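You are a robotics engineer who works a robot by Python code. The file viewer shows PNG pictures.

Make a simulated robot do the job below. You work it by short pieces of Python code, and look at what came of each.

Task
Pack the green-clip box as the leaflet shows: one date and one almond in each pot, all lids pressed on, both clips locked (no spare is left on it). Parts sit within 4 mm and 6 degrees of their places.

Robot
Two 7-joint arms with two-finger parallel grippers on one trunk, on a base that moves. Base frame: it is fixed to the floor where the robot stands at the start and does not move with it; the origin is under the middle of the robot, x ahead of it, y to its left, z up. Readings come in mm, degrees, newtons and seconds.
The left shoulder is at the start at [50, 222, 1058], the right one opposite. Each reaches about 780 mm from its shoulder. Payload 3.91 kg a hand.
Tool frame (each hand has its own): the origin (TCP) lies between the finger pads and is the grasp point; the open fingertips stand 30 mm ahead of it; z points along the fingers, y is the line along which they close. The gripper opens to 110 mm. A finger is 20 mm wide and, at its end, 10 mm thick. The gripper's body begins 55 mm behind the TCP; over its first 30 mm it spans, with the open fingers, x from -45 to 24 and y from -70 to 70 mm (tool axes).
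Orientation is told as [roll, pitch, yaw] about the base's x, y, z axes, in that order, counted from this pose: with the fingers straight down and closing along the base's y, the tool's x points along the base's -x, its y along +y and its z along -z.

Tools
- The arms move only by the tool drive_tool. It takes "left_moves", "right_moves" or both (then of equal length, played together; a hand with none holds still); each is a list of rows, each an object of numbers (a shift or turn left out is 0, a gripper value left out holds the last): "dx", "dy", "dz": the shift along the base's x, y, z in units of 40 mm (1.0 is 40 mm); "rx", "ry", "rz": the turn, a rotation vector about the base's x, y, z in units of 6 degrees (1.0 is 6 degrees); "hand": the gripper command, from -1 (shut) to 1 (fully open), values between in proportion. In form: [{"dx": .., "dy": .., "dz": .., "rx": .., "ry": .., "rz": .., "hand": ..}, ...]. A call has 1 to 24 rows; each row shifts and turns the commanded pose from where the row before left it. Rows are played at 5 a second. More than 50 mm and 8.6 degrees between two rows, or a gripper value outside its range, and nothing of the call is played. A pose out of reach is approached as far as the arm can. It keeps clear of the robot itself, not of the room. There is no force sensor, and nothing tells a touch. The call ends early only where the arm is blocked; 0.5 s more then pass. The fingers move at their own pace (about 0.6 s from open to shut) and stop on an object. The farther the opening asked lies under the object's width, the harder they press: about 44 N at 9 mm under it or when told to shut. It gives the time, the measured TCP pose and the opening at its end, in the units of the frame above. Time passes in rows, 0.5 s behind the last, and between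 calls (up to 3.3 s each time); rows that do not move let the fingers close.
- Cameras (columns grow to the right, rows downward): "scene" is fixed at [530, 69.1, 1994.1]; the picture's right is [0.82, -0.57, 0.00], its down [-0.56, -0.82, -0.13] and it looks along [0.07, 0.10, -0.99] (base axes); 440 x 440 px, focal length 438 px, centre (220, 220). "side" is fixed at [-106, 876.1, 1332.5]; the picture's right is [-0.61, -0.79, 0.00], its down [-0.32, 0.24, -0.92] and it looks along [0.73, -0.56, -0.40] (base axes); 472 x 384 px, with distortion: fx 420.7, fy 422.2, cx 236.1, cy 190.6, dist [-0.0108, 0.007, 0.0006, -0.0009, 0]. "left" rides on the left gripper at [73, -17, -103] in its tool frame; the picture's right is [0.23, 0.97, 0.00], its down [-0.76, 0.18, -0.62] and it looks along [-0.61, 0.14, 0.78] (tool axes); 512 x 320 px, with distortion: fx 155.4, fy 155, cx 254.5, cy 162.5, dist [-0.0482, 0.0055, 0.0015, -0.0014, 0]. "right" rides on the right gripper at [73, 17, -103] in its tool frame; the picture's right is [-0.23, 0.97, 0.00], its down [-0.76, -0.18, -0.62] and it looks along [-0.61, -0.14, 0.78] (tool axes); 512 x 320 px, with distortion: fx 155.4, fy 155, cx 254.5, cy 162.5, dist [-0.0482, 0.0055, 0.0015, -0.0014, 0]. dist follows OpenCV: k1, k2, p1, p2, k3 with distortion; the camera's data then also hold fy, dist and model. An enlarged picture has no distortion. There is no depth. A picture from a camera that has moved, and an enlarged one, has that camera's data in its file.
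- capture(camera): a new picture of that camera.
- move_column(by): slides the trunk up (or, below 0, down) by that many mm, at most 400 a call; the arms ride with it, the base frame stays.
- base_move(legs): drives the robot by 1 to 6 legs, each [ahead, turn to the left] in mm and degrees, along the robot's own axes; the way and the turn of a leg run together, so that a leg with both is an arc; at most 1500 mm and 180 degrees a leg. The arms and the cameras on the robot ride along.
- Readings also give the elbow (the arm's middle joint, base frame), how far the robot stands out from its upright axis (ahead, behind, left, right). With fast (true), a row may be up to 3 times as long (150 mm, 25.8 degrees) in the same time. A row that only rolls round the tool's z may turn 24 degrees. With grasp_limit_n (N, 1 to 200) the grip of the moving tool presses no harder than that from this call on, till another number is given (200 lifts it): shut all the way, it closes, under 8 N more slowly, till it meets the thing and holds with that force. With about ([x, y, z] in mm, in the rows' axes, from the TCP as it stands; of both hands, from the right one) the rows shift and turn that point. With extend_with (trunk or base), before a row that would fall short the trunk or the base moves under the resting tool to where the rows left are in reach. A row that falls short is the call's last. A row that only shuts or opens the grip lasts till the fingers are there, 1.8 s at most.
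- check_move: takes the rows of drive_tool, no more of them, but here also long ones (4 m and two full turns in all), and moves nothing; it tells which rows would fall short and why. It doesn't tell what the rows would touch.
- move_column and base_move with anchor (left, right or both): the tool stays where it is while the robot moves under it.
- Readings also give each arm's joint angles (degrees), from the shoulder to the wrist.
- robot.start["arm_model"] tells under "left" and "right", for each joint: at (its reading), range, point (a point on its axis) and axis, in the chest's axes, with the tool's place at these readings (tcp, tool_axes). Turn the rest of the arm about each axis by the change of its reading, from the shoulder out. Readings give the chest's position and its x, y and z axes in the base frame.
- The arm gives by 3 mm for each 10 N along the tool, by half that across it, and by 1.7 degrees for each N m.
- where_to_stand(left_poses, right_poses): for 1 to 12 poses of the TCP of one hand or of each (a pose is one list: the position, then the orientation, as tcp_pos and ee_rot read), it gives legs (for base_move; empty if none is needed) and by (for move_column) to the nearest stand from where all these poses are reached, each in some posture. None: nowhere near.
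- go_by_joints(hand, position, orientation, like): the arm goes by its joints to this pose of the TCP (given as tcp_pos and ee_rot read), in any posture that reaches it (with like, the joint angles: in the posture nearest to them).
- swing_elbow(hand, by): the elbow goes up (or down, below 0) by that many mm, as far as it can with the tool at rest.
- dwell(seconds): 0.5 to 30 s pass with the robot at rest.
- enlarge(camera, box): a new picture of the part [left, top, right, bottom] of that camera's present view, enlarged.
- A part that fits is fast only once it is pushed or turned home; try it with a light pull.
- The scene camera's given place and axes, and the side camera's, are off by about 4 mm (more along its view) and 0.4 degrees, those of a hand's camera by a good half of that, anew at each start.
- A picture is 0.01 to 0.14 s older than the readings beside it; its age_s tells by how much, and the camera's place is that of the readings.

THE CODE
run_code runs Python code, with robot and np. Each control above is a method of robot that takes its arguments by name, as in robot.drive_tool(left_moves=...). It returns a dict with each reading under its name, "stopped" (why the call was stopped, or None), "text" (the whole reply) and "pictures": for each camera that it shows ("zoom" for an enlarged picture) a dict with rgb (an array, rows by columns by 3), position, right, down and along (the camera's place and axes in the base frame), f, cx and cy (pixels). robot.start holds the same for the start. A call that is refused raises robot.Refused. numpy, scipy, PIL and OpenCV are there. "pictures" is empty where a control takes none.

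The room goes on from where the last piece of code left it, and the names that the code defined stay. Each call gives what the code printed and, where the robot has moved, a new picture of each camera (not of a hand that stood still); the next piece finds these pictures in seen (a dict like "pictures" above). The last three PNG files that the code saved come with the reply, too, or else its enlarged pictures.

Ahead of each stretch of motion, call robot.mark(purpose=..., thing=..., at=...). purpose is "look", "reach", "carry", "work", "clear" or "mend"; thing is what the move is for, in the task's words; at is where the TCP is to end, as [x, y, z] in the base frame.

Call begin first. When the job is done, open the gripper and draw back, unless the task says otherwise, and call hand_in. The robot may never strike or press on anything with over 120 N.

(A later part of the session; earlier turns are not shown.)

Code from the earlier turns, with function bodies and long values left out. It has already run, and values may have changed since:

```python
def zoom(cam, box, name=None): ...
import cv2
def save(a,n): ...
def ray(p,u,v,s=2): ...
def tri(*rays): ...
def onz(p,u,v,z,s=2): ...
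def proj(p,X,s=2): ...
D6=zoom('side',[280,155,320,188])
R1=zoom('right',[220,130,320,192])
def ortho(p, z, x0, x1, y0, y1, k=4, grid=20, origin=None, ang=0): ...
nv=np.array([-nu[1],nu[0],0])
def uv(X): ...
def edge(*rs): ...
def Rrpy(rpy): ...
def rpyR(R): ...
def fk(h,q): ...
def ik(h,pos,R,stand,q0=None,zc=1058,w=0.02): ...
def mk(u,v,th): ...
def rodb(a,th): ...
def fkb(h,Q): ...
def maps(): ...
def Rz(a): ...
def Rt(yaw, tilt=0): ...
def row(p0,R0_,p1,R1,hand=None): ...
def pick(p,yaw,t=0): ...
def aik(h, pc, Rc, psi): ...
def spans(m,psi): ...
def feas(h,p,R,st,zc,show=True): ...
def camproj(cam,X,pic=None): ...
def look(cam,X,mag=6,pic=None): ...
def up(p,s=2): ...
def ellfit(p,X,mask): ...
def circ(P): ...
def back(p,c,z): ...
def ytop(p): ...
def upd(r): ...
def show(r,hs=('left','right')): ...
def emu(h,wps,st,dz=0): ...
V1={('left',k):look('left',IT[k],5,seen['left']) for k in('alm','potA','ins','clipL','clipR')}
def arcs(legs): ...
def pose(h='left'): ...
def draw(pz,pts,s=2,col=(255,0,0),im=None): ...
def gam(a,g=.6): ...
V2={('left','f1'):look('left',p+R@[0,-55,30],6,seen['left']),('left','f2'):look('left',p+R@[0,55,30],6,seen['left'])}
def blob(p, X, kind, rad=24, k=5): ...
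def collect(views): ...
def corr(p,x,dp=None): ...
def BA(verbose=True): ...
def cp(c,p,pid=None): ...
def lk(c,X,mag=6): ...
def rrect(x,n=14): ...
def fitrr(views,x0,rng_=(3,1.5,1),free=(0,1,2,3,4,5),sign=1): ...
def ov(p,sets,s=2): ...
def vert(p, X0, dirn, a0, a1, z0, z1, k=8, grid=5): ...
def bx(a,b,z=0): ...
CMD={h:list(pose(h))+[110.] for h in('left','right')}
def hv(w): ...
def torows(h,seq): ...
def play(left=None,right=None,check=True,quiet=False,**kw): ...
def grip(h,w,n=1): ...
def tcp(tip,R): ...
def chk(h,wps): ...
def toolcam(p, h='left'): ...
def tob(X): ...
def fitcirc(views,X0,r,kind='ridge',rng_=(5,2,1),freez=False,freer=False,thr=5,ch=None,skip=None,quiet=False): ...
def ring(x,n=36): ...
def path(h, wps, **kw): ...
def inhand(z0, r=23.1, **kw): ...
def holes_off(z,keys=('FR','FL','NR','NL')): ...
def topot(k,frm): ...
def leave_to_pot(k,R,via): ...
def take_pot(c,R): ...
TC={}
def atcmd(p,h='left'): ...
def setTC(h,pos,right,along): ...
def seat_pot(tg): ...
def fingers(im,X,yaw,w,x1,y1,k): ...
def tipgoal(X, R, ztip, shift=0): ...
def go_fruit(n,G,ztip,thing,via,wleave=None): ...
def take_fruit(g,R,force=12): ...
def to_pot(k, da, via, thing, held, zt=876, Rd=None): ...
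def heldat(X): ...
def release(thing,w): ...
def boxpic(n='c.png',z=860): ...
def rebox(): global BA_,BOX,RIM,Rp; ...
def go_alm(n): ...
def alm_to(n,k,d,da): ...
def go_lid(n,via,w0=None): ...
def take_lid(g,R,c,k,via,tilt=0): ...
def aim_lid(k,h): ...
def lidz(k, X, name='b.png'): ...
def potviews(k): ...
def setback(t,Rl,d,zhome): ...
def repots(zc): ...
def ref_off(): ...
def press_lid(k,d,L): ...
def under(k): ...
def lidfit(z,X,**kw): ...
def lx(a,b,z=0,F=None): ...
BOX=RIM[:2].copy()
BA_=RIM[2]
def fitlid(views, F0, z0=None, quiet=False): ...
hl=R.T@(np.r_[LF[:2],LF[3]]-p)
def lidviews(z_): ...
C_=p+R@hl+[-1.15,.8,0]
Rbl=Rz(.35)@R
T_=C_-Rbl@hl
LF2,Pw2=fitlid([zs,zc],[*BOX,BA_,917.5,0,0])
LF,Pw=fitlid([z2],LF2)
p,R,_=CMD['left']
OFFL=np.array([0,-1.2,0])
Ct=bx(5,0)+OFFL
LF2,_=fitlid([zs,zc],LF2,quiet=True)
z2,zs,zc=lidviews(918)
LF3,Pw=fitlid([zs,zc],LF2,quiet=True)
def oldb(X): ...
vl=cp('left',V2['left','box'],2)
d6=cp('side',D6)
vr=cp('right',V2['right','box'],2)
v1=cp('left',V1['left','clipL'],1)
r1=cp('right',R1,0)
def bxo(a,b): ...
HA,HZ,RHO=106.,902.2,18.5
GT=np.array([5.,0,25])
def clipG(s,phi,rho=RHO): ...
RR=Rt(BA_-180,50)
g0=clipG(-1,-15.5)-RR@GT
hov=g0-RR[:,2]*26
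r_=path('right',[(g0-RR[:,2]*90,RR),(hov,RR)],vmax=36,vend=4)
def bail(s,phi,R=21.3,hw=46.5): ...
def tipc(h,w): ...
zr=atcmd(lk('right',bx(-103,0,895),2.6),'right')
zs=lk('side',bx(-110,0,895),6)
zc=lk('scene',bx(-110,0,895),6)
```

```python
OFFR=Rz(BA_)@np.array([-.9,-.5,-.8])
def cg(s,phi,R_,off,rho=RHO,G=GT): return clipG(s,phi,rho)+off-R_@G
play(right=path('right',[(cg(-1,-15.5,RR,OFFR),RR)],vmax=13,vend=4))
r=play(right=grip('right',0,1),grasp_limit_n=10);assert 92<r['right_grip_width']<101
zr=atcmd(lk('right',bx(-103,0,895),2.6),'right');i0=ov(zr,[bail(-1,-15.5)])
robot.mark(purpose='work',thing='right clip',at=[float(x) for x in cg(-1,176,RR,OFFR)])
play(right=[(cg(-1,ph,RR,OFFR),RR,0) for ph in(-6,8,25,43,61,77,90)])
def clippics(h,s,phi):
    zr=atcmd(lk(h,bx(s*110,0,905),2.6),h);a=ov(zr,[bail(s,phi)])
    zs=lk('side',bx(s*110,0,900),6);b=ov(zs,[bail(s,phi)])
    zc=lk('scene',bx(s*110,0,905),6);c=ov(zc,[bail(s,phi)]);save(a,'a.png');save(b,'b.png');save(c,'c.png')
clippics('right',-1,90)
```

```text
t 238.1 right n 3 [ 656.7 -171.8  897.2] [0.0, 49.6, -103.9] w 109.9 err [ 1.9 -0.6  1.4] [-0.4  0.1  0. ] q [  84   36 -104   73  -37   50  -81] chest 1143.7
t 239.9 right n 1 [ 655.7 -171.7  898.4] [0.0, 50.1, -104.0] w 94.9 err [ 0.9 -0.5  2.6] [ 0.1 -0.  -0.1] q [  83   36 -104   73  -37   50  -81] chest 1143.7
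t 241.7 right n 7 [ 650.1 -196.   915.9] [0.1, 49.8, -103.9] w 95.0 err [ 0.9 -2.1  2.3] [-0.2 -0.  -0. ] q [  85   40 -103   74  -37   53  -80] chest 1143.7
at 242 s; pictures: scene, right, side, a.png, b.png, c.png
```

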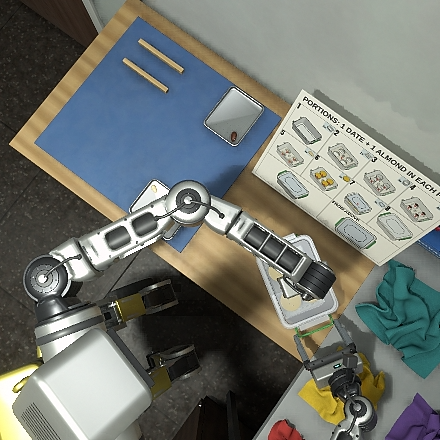

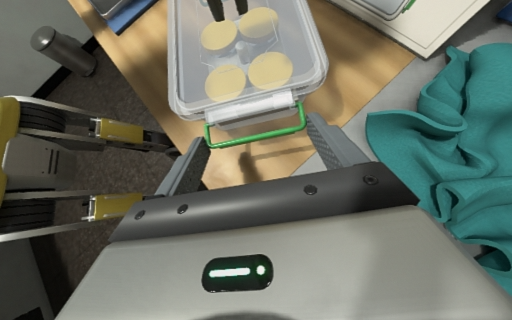

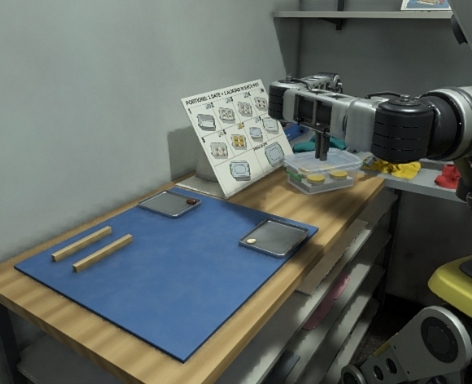

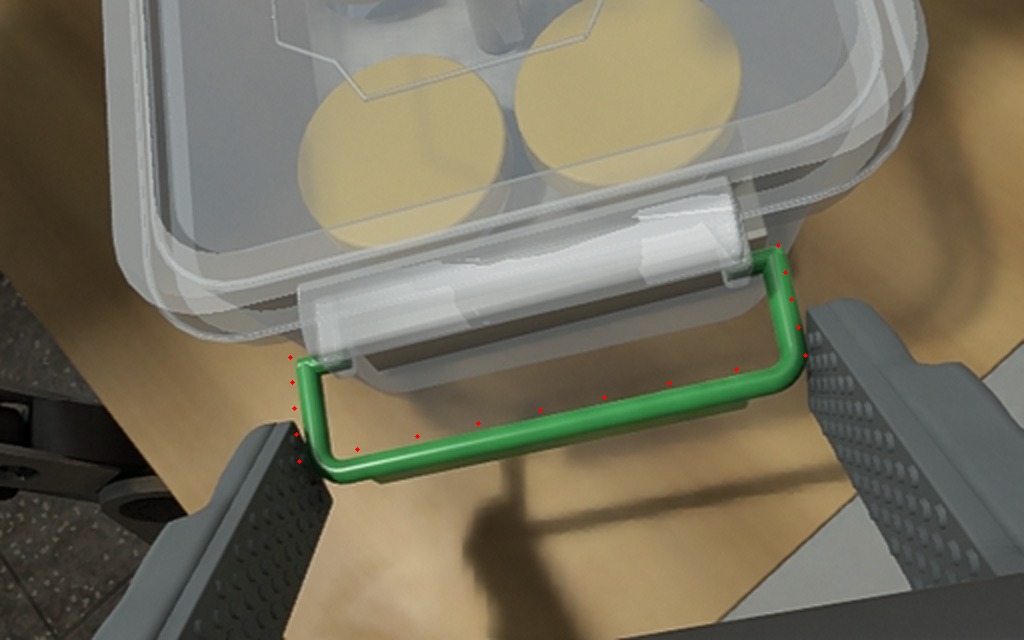

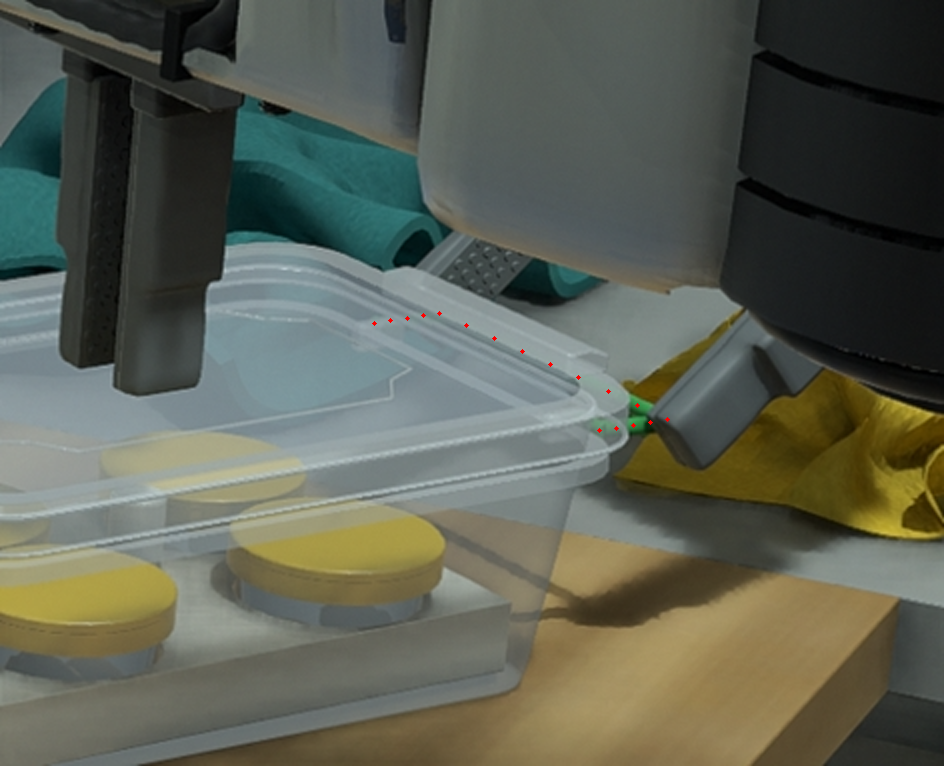

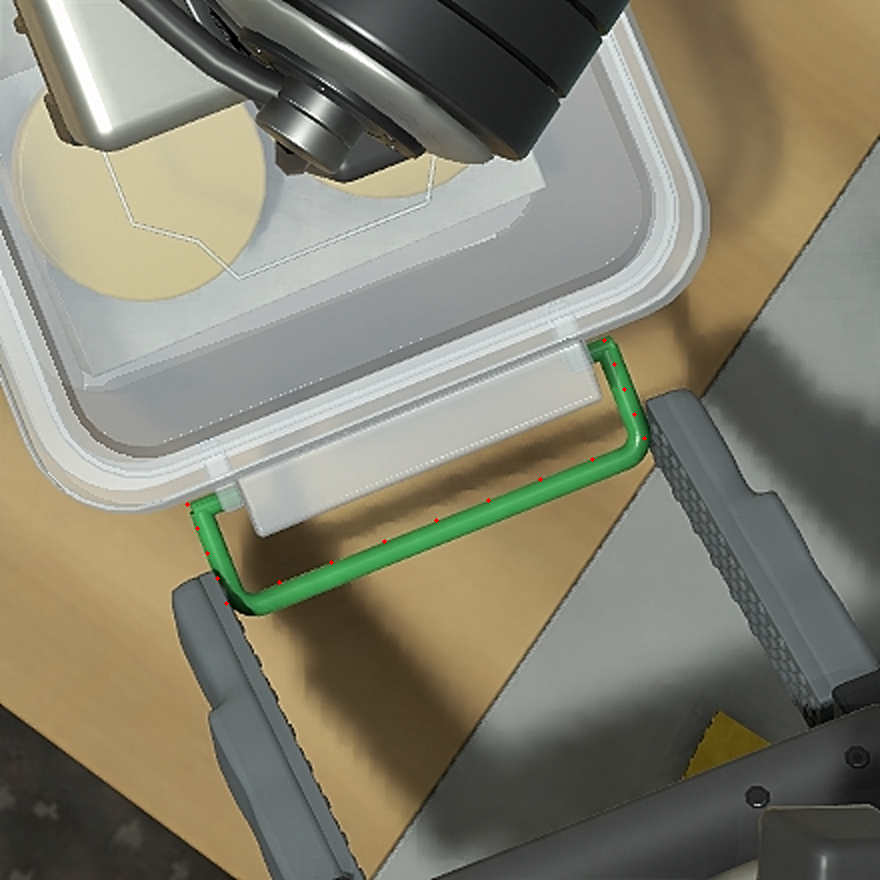

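```python
def bail(s,phi,R=23,hw=45.3):
    P=[]
    for sb in(-1,1):
        for rr in np.linspace(0,R,5): P.append(bx(s*(HA+rr*np.sin(np.radians(phi))),sb*hw,HZ-rr*np.cos(np.radians(phi))))
    for b_ in np.linspace(-hw,hw,9): P.append(bx(s*(HA+R*np.sin(np.radians(phi))),b_,HZ-R*np.cos(np.radians(phi))))
    return np.array(P)
play(right=[(cg(-1,ph,RR,OFFR,rho),RR,0) for ph,rho in((104,18.5),(120,18.7),(136,19),(151,19.3),(164,19.5),(176,19.5))])
clippics('right',-1,180)
```

```text
t 243.6 right n 6 [ 654.6 -178.6  937.3] [0.1, 50.1, -103.7] w 95.0 err [ 1.3 -1.3  4.2] [ 0.1 -0.1  0.2] q [  88   39 -103   76  -38   52  -77] chest 1143.7
at 244 s; pictures: scene, right, side, a.png, b.png, c.png
```

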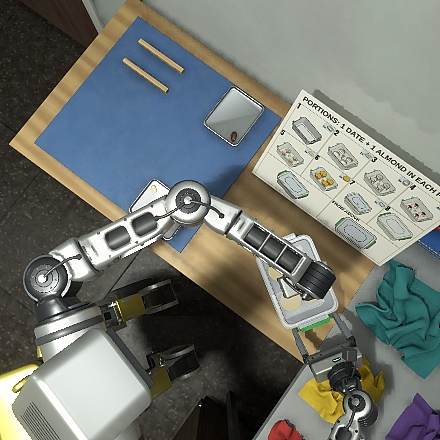

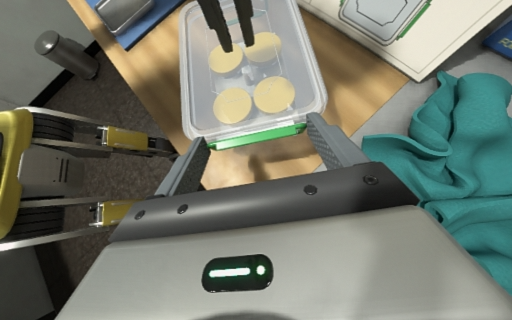

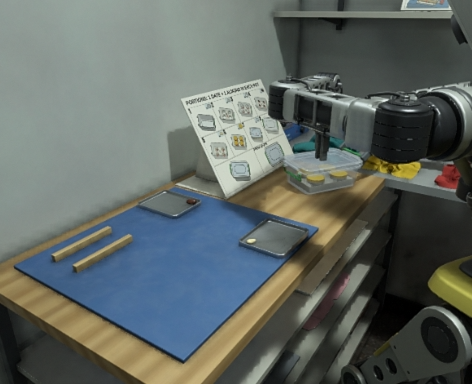

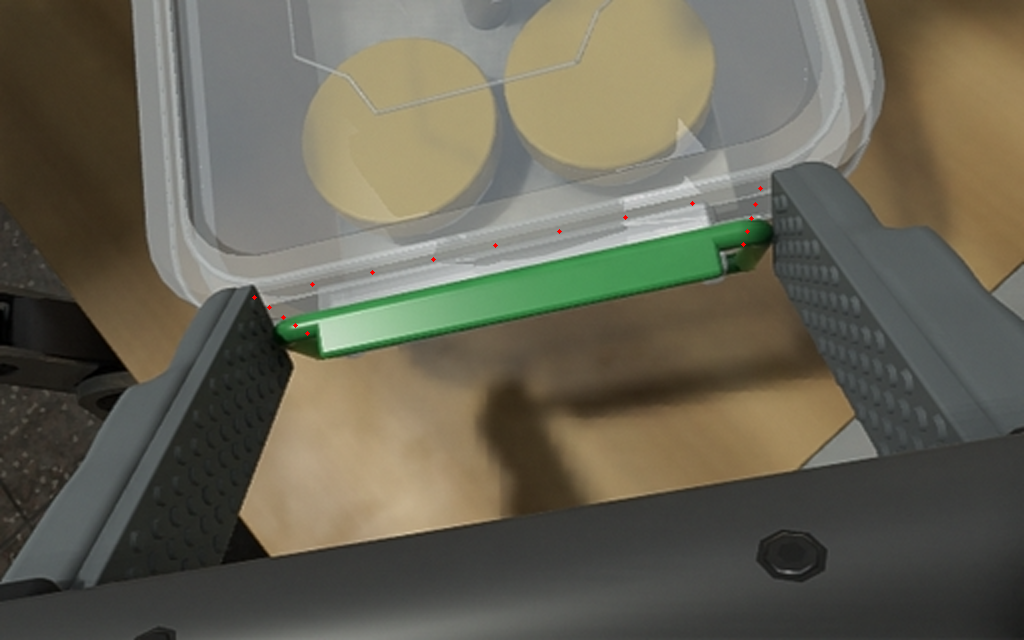

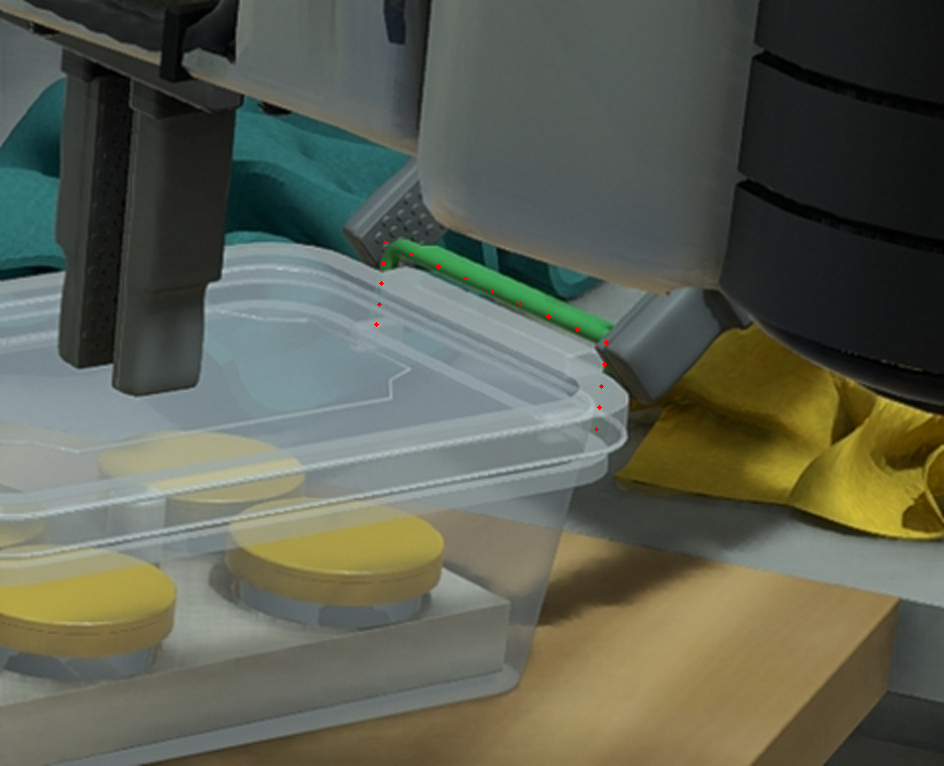

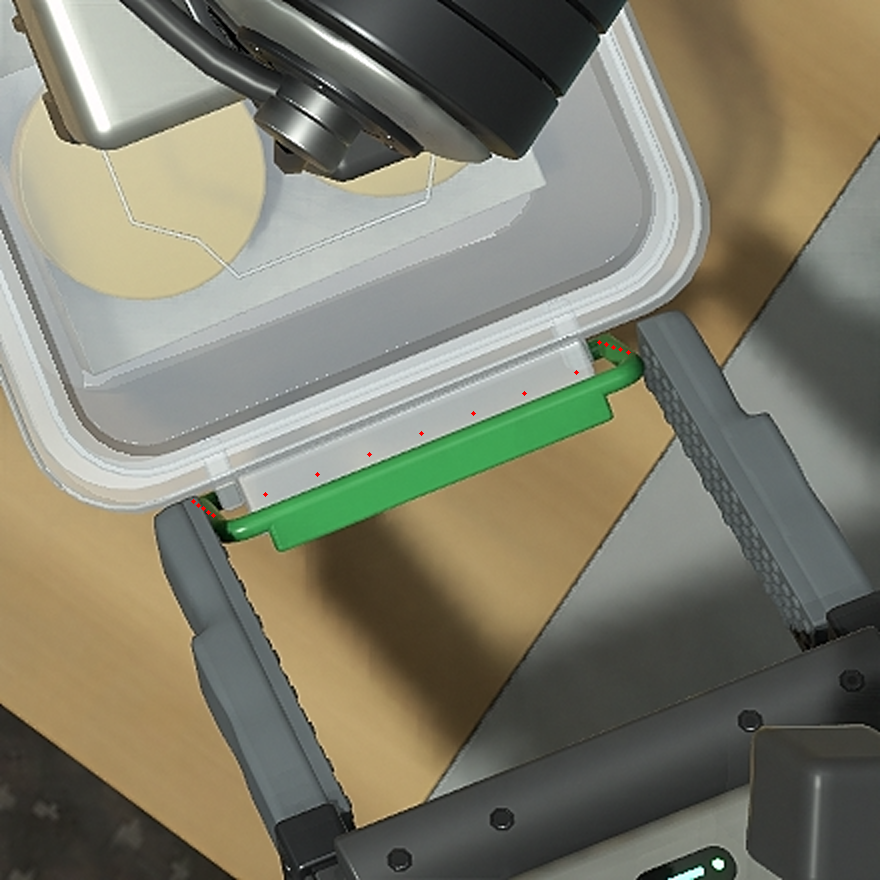

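```python
p=CMD['right'][0];ea=Rz(BA_)[:,0]
play(right=[(p+ea*d_+[0,0,z_],RR,0) for d_,z_ in((2,2),(5,3.2),(8,3.8))],grasp_limit_n=20)
clippics('right',-1,180)
```

```text
t 245.0 right n 3 [ 655.8 -172.7  937.6] [0.2, 49.6, -103.6] w 94.2 err [ 0.6 -3.2  0.7] [-0.4 -0.   0.2] q [  88   38 -104   76  -37   52  -77] chest 1145.9
at 245 s; pictures: scene, right, side, a.png, b.png, c.png
```

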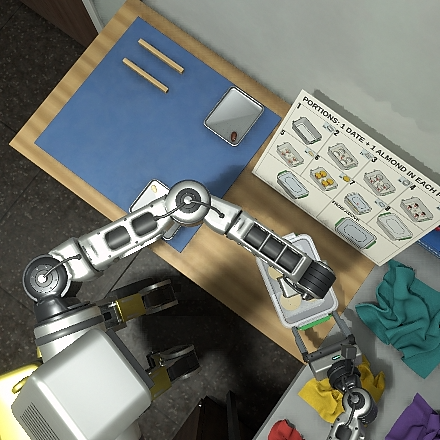

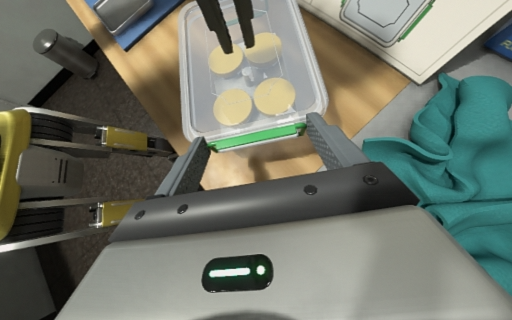

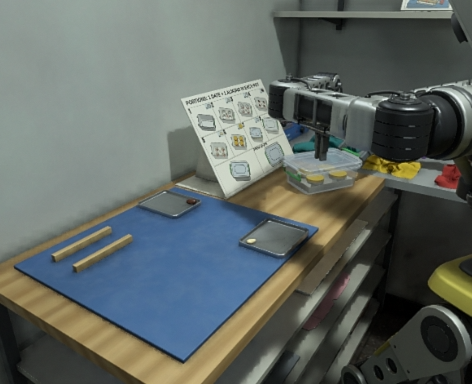

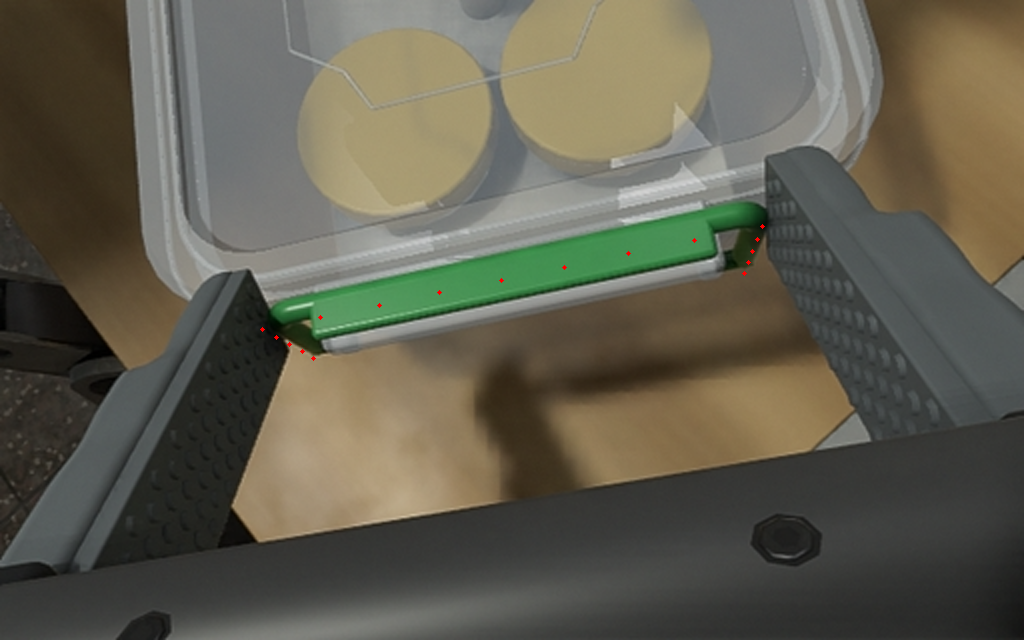

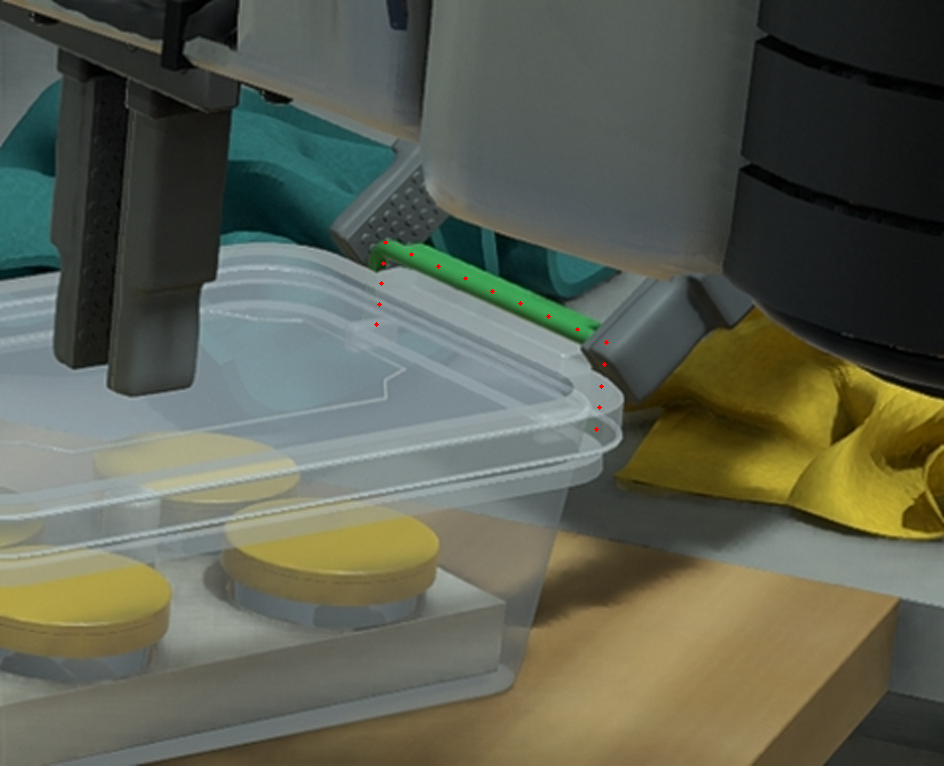

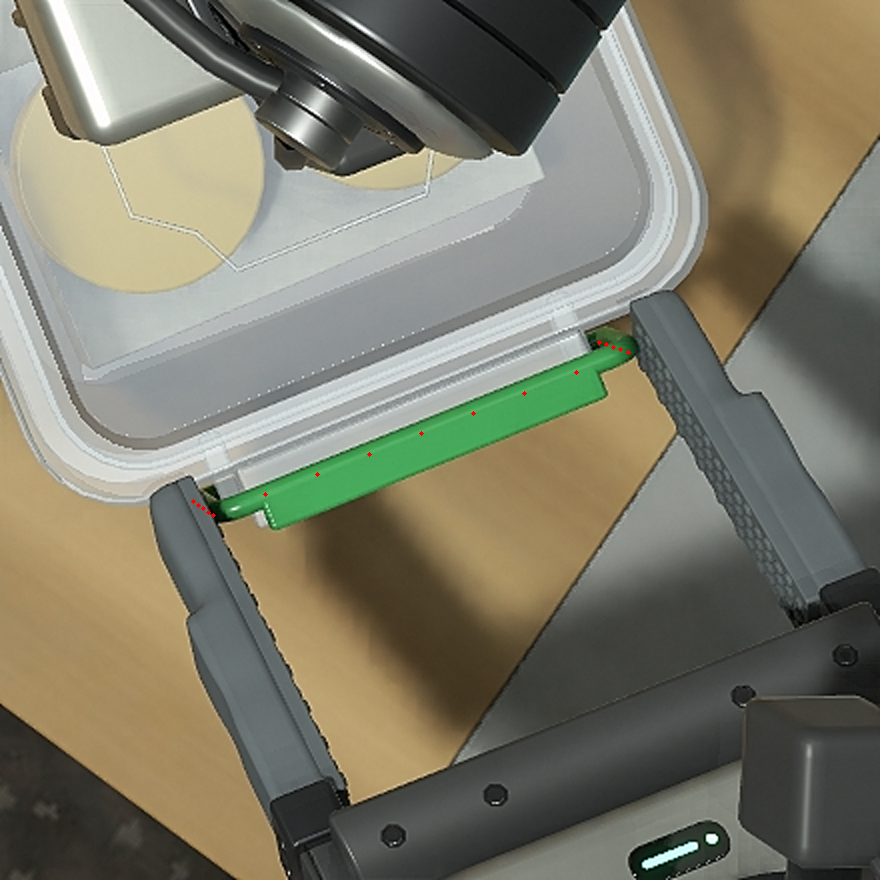

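```python
zl=zoom('left',[380,55,490,170]);save(up(zl),'a.png')
zc=lk('scene',bx(-100,0,915),6);zc2=lk('scene',bx(100,0,905),6)
save(np.vstack([ortho(zc,zz_,-125,-85,-65,65,k=9,grid=5,origin=BOX,ang=BA_) for zz_ in(925,902.2)]),'b.png')
# leaflet, rectified
zl2=lk('scene',[830,-40,905],6)
O_=np.array([762.6,245.9,845]);e1=-nv;e2=np.array([904.6,293.5,1104.5])-O_;e2-=e1*(e2@e1);e2/=np.linalg.norm(e2)
uu,vv=np.meshgrid(np.arange(1200)/8+240,110-np.arange(800)/8);X=O_+uu[...,None]*e1+vv[...,None]*e2;q=proj(zl2,X,1)-.5
save(cv2.remap(zl2['rgb'],q[...,0].astype('f4'),q[...,1].astype('f4'),cv2.INTER_CUBIC),'c.png')
```

```text
at 245 s; pictures: a.png, b.png, c.png
```

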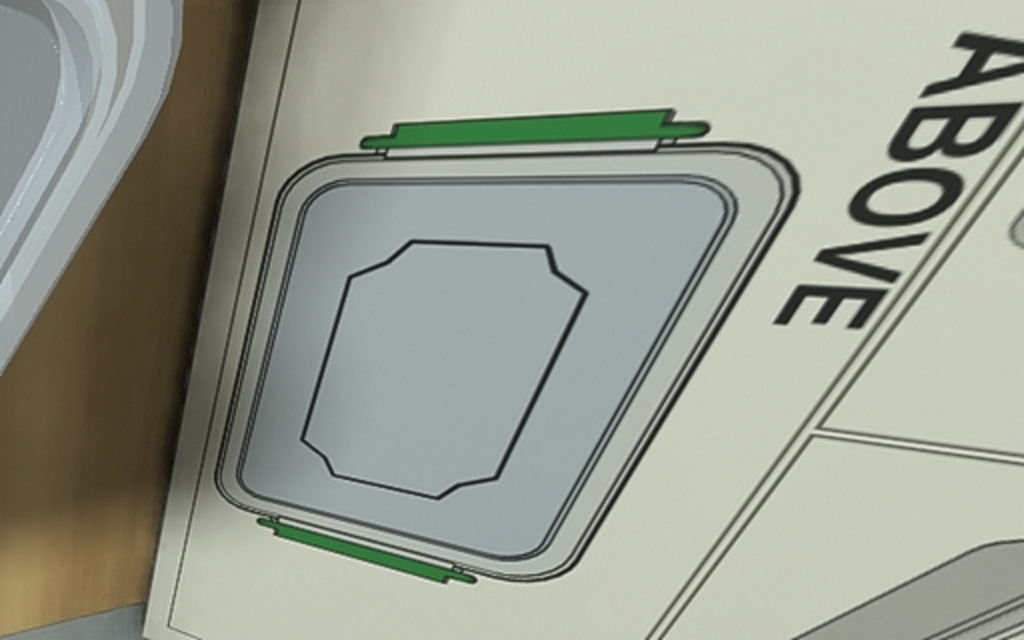

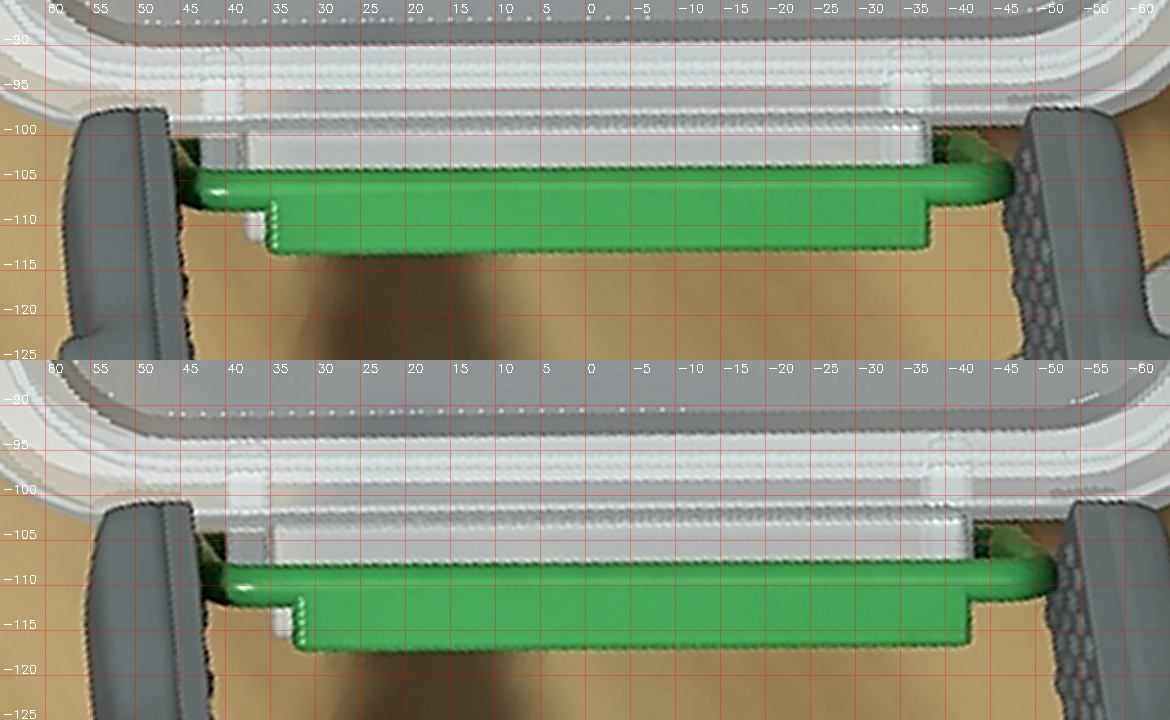

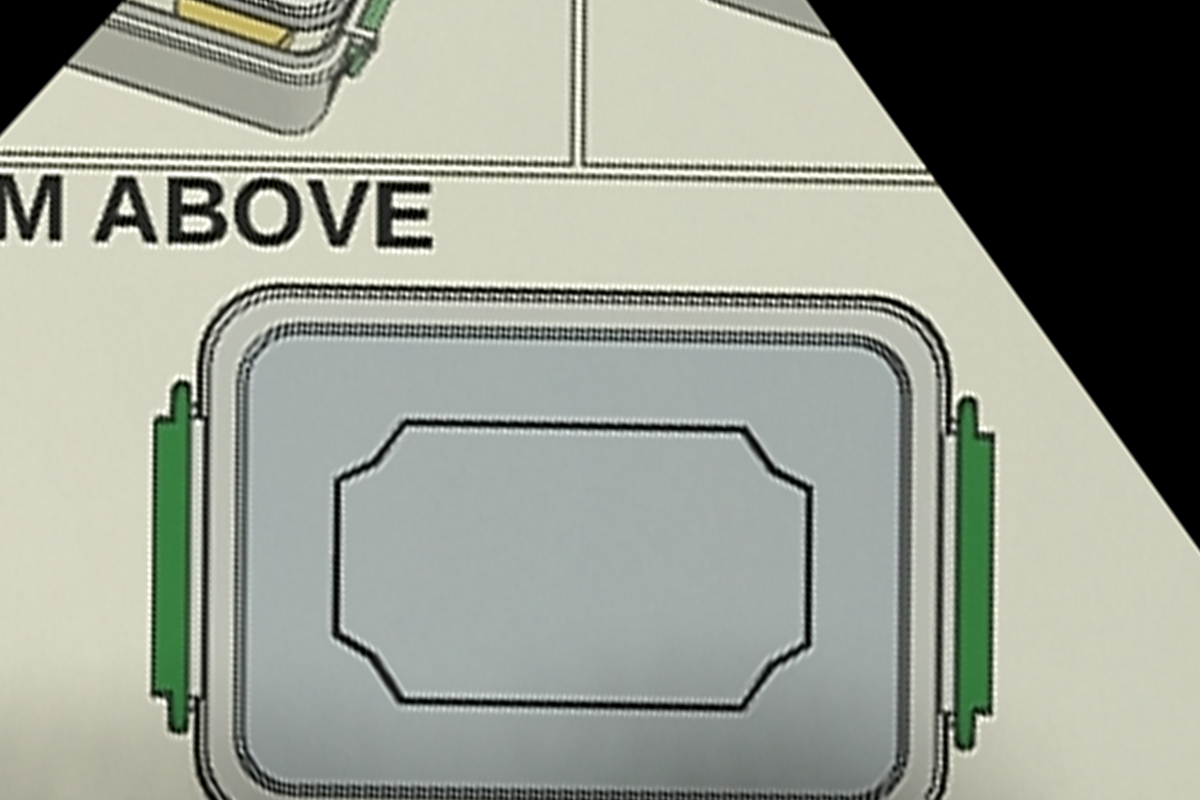

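```python
RL=Rt(BA_+180,-50);GL=np.array([-5.,0,25]);OFFL=np.array([-.2,-1.0,0])
gl=cg(1,-15.5,RL,OFFL,G=GL);pl,Rl0,_=CMD['left'];pr=CMD['right'][0]
RH=Rt(BA_-180,20);Hd=bx(-25,0,919.3+10*np.sin(np.radians(20)))-30*RH[:,2]
robot.mark(purpose='clear',thing='right clip',at=[float(x) for x in pr+[0,0,35]])
play(right=grip('right',110,1))
zc=lk('scene',bx(-100,0,915),6);i0=ortho(zc,925,-125,-85,-65,65,k=9,grid=5,origin=BOX,ang=BA_)
l=path('left',[(np.r_[pl[:2],985],Rl0,14),(bx(90,0,985),Rt(BA_+180,-20),110),(gl-RL[:,2]*75+[0,0,10],RL,110),(gl-RL[:,2]*26,RL,110)],vmax=36,blend=25,vend=4)
r_=path('right',[(pr+[0,0,36]-ea*6,RR,110),(pr+[0,0,50]+ea*15,Rt(BA_-180,40),110),(Hd+[0,0,32],RH,14),(Hd+[0,0,4],RH,14)],vmax=30,blend=18,vend=4,n=len(l)-2)
r_+=[(Hd+[0,0,z_],RH,14) for z_ in(-2,-7.5)]
print(len(l),len(r_));print([round(tob(a[0])[0]-tob(b[0])[0]) for a,b in zip(l,r_)])
robot.mark(purpose='reach',thing='left clip',at=[float(x) for x in gl])
play(l,r_,grasp_limit_n=200)
zl=atcmd(lk('left',bx(103,0,895),2.6));save(draw(zl,tipc('left',110),im=ov(zl,[bail(1,-15.5)])),'a.png')
zs=lk('side',bx(110,0,895),6);save(draw(zs,tipc('left',110),im=ov(zs,[bail(1,-15.5)])),'b.png')
zc=lk('scene',bx(110,0,895),6);save(draw(zc,tipc('left',110),im=ov(zc,[bail(1,-15.5)])),'c.png')
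```

```text
t 245.7 right n 1 [ 656.2 -170.7  938.3] [0.5, 49.9, -103.3] w 109.9 err [ 1.  -1.2  1.4] [-0.2 -0.3  0.3] q [  88   38 -104   76  -37   52  -77] chest 1145.9
12 12
[128, 140, 156, 170, 179, 179, 185, 198, 205, 192, 182, 178]
t 249.0 left n 12 [719.6  90.1 913.4] [0.5, -49.8, -104.9] w 110.2 err [1.  2.4 0.1] [ 0.1 -0.4 -0.6] q [ 66  46 -71  72 -58  70 102] chest 1145.7
t 249.0 right n 12 [678.7 -85.4 949.5] [0.3, 20.4, -103.7] w 13.6 err [ 2.9 -0.8  6.1] [ 0.3 -0.4  0.1] q [ 105   12 -119   70  -51   56  -46] chest 1145.7
at 249 s; pictures: scene, right, left, side, a.png, b.png, c.png
```

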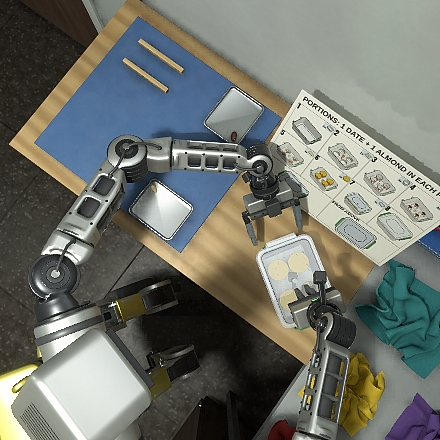

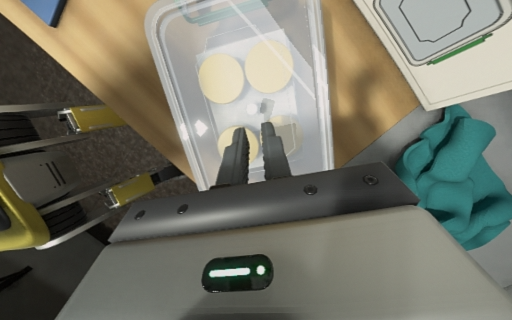

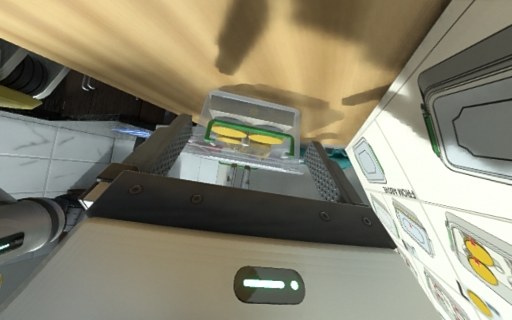

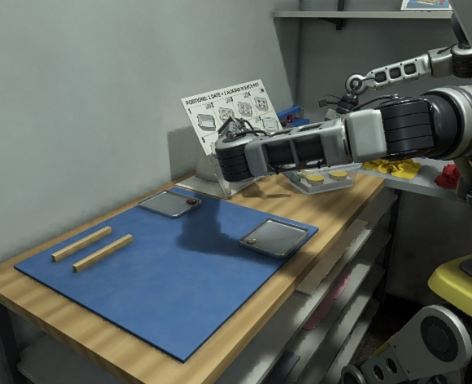

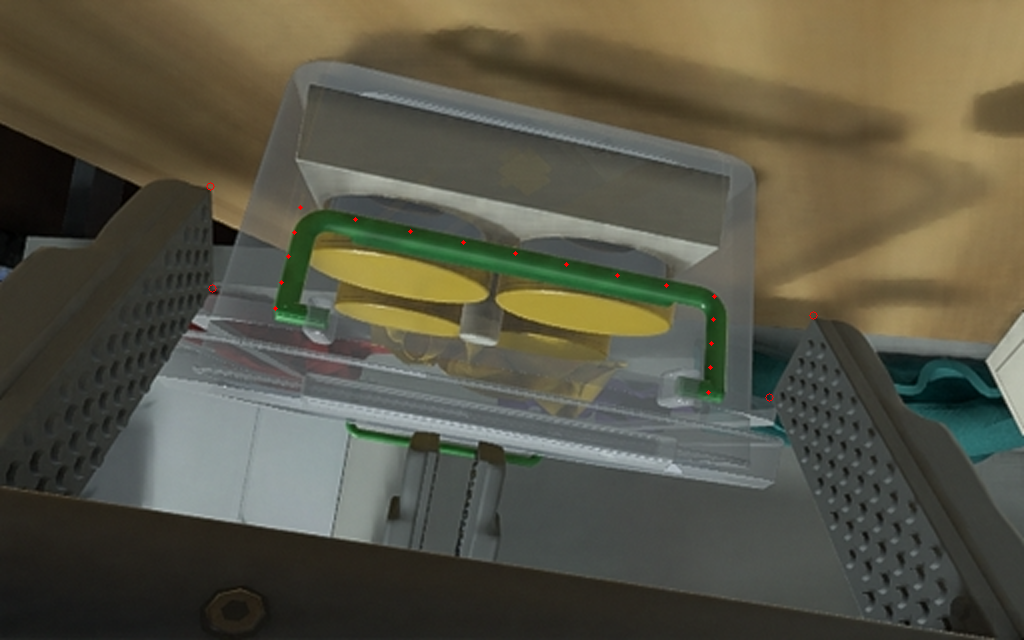

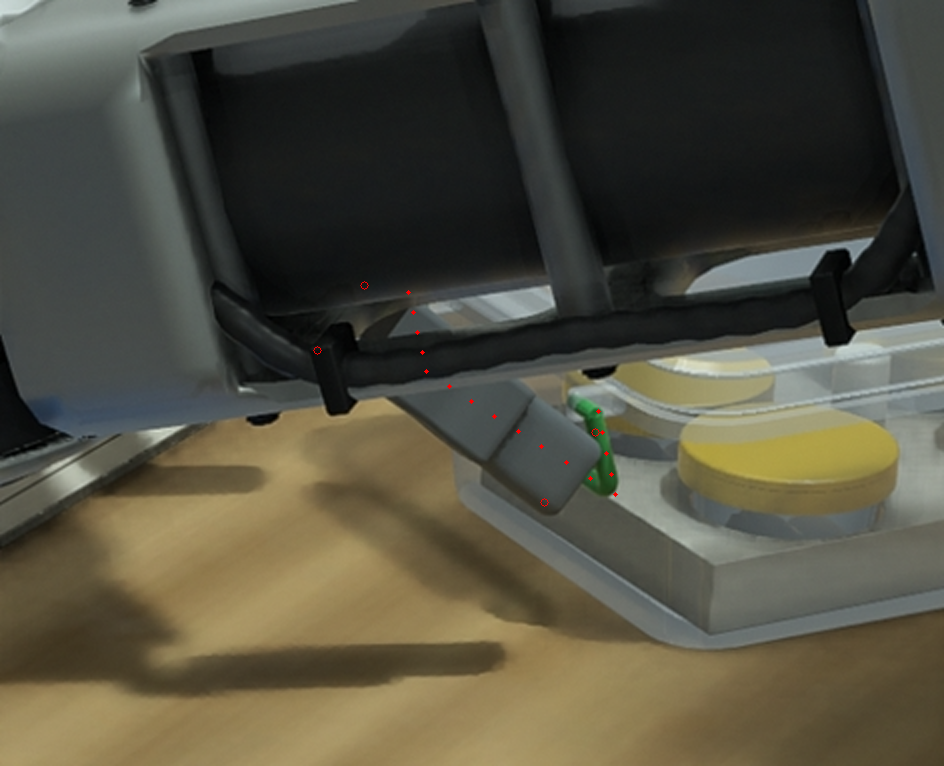

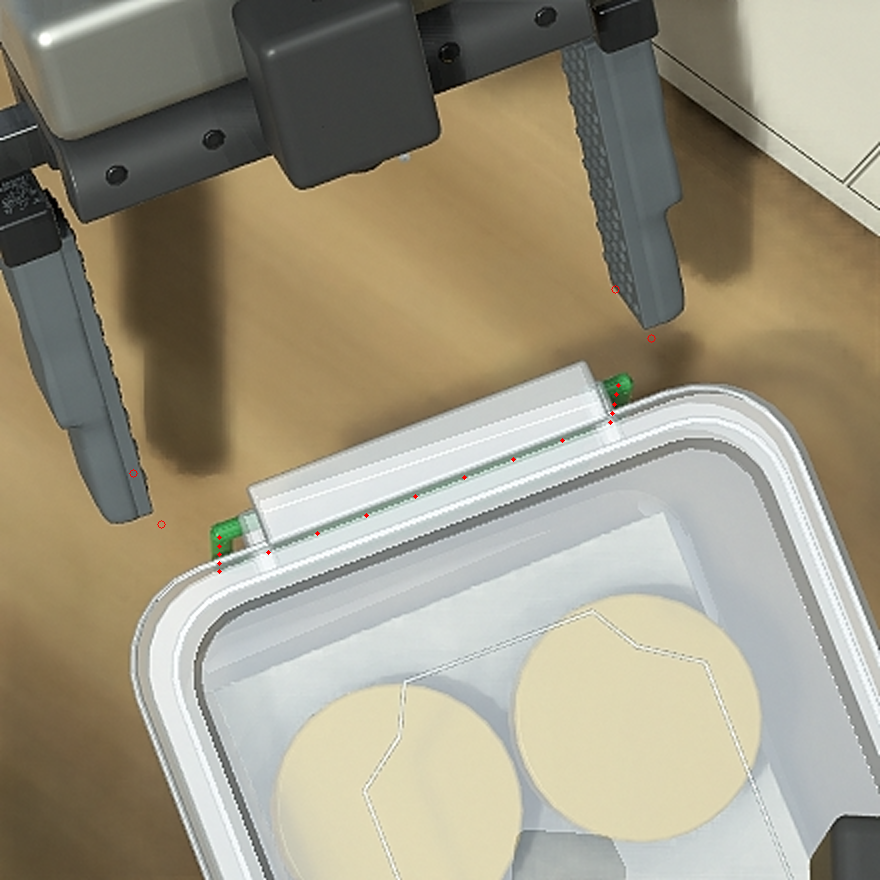

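```python
print(CMD)
print(BOX,BA_,GL,OFFL,GT)
clippics('left',1,-15.5)
```

```text
{'left': [array([718.6057494 ,  87.71364333, 913.32478249]), array([[ 1.54877931e-01,  9.70538204e-01, -1.84576331e-01],
       [ 6.23849932e-01, -2.40947288e-01, -7.43475398e-01],
       [-7.66044443e-01,  5.55111512e-17, -6.42787610e-01]]), 110], 'right': [array([675.77282907, -84.62341124, 943.41098006]), array([[ 0.22641639,  0.9705382 ,  0.08240883],
       [ 0.91200759, -0.24094729,  0.33194362],
       [ 0.34202014,  0.        , -0.93969262]]), 14]}
[684.26877605 -50.40164769] 76.05754320731276 [-5.  0. 25.] [-0.2 -1.   0. ] [ 5.  0. 25.]
at 249 s; pictures: a.png, b.png, c.png
```

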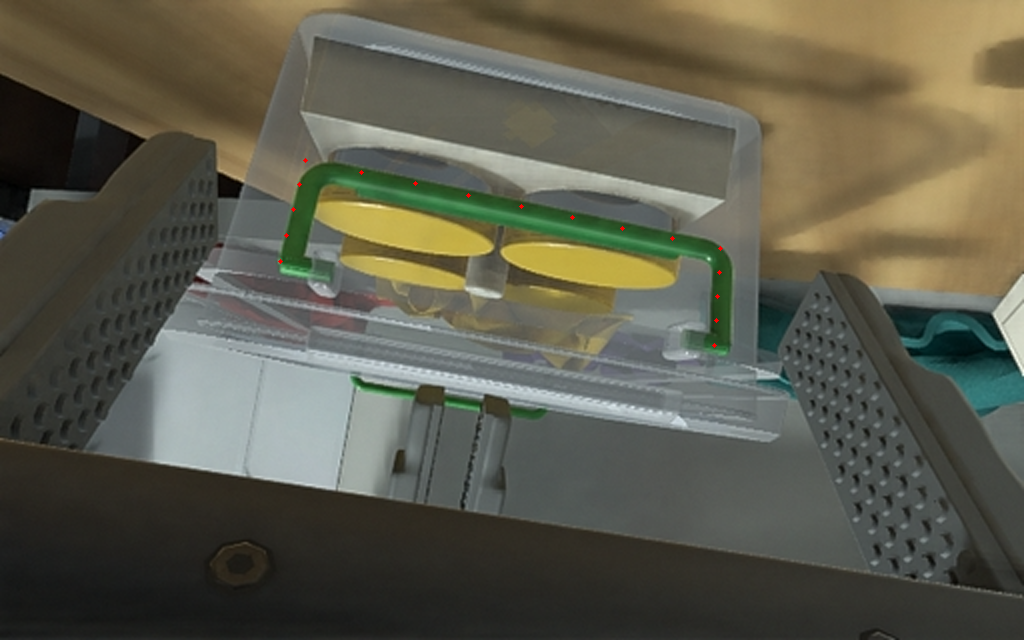

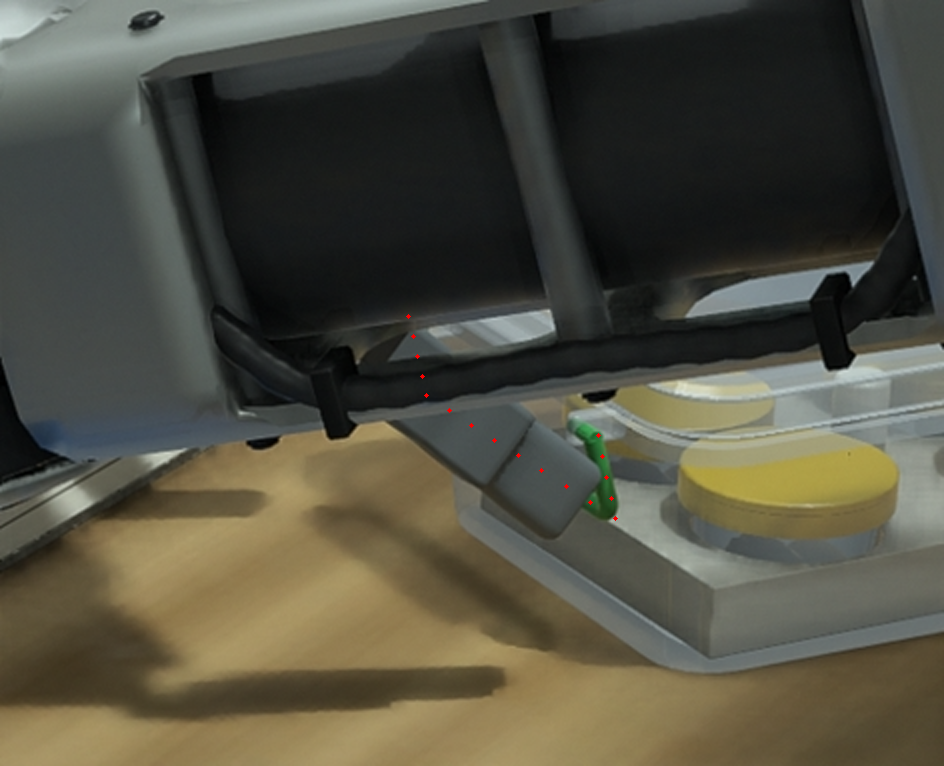

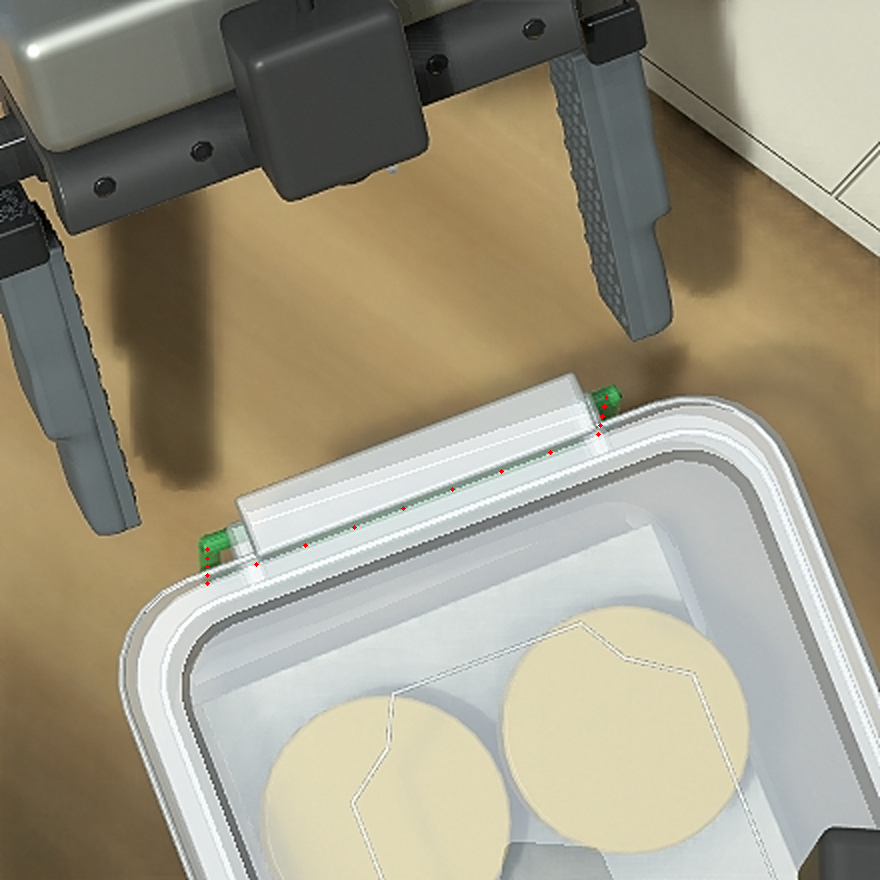

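```python
OFFL=Rz(BA_)@np.array([-1.5,-1.0,0])
gl=cg(1,-15.5,RL,OFFL,G=GL)
print(gl, tob(gl), tob(CMD['left'][0]))
robot.mark(purpose='reach',thing='left green clip',at=[float(v) for v in gl])
play(left=path('left',[(gl,RL)],vmax=13,vend=4))
clippics('left',1,-15.5)
```

```text
[714.61588207  67.6865284  896.61230464] [121.9  -1.  896.6] [142.3  -0.  913.3]
t 249.9 left n 3 [713.3  69.1 897.2] [0.4, -49.8, -104.8] w 110.2 err [-1.3  1.4  0.6] [ 0.1 -0.3 -0.6] q [ 64  43 -72  71 -59  67 103] chest 1145.7
at 250 s; pictures: scene, left, side, a.png, b.png, c.png
```

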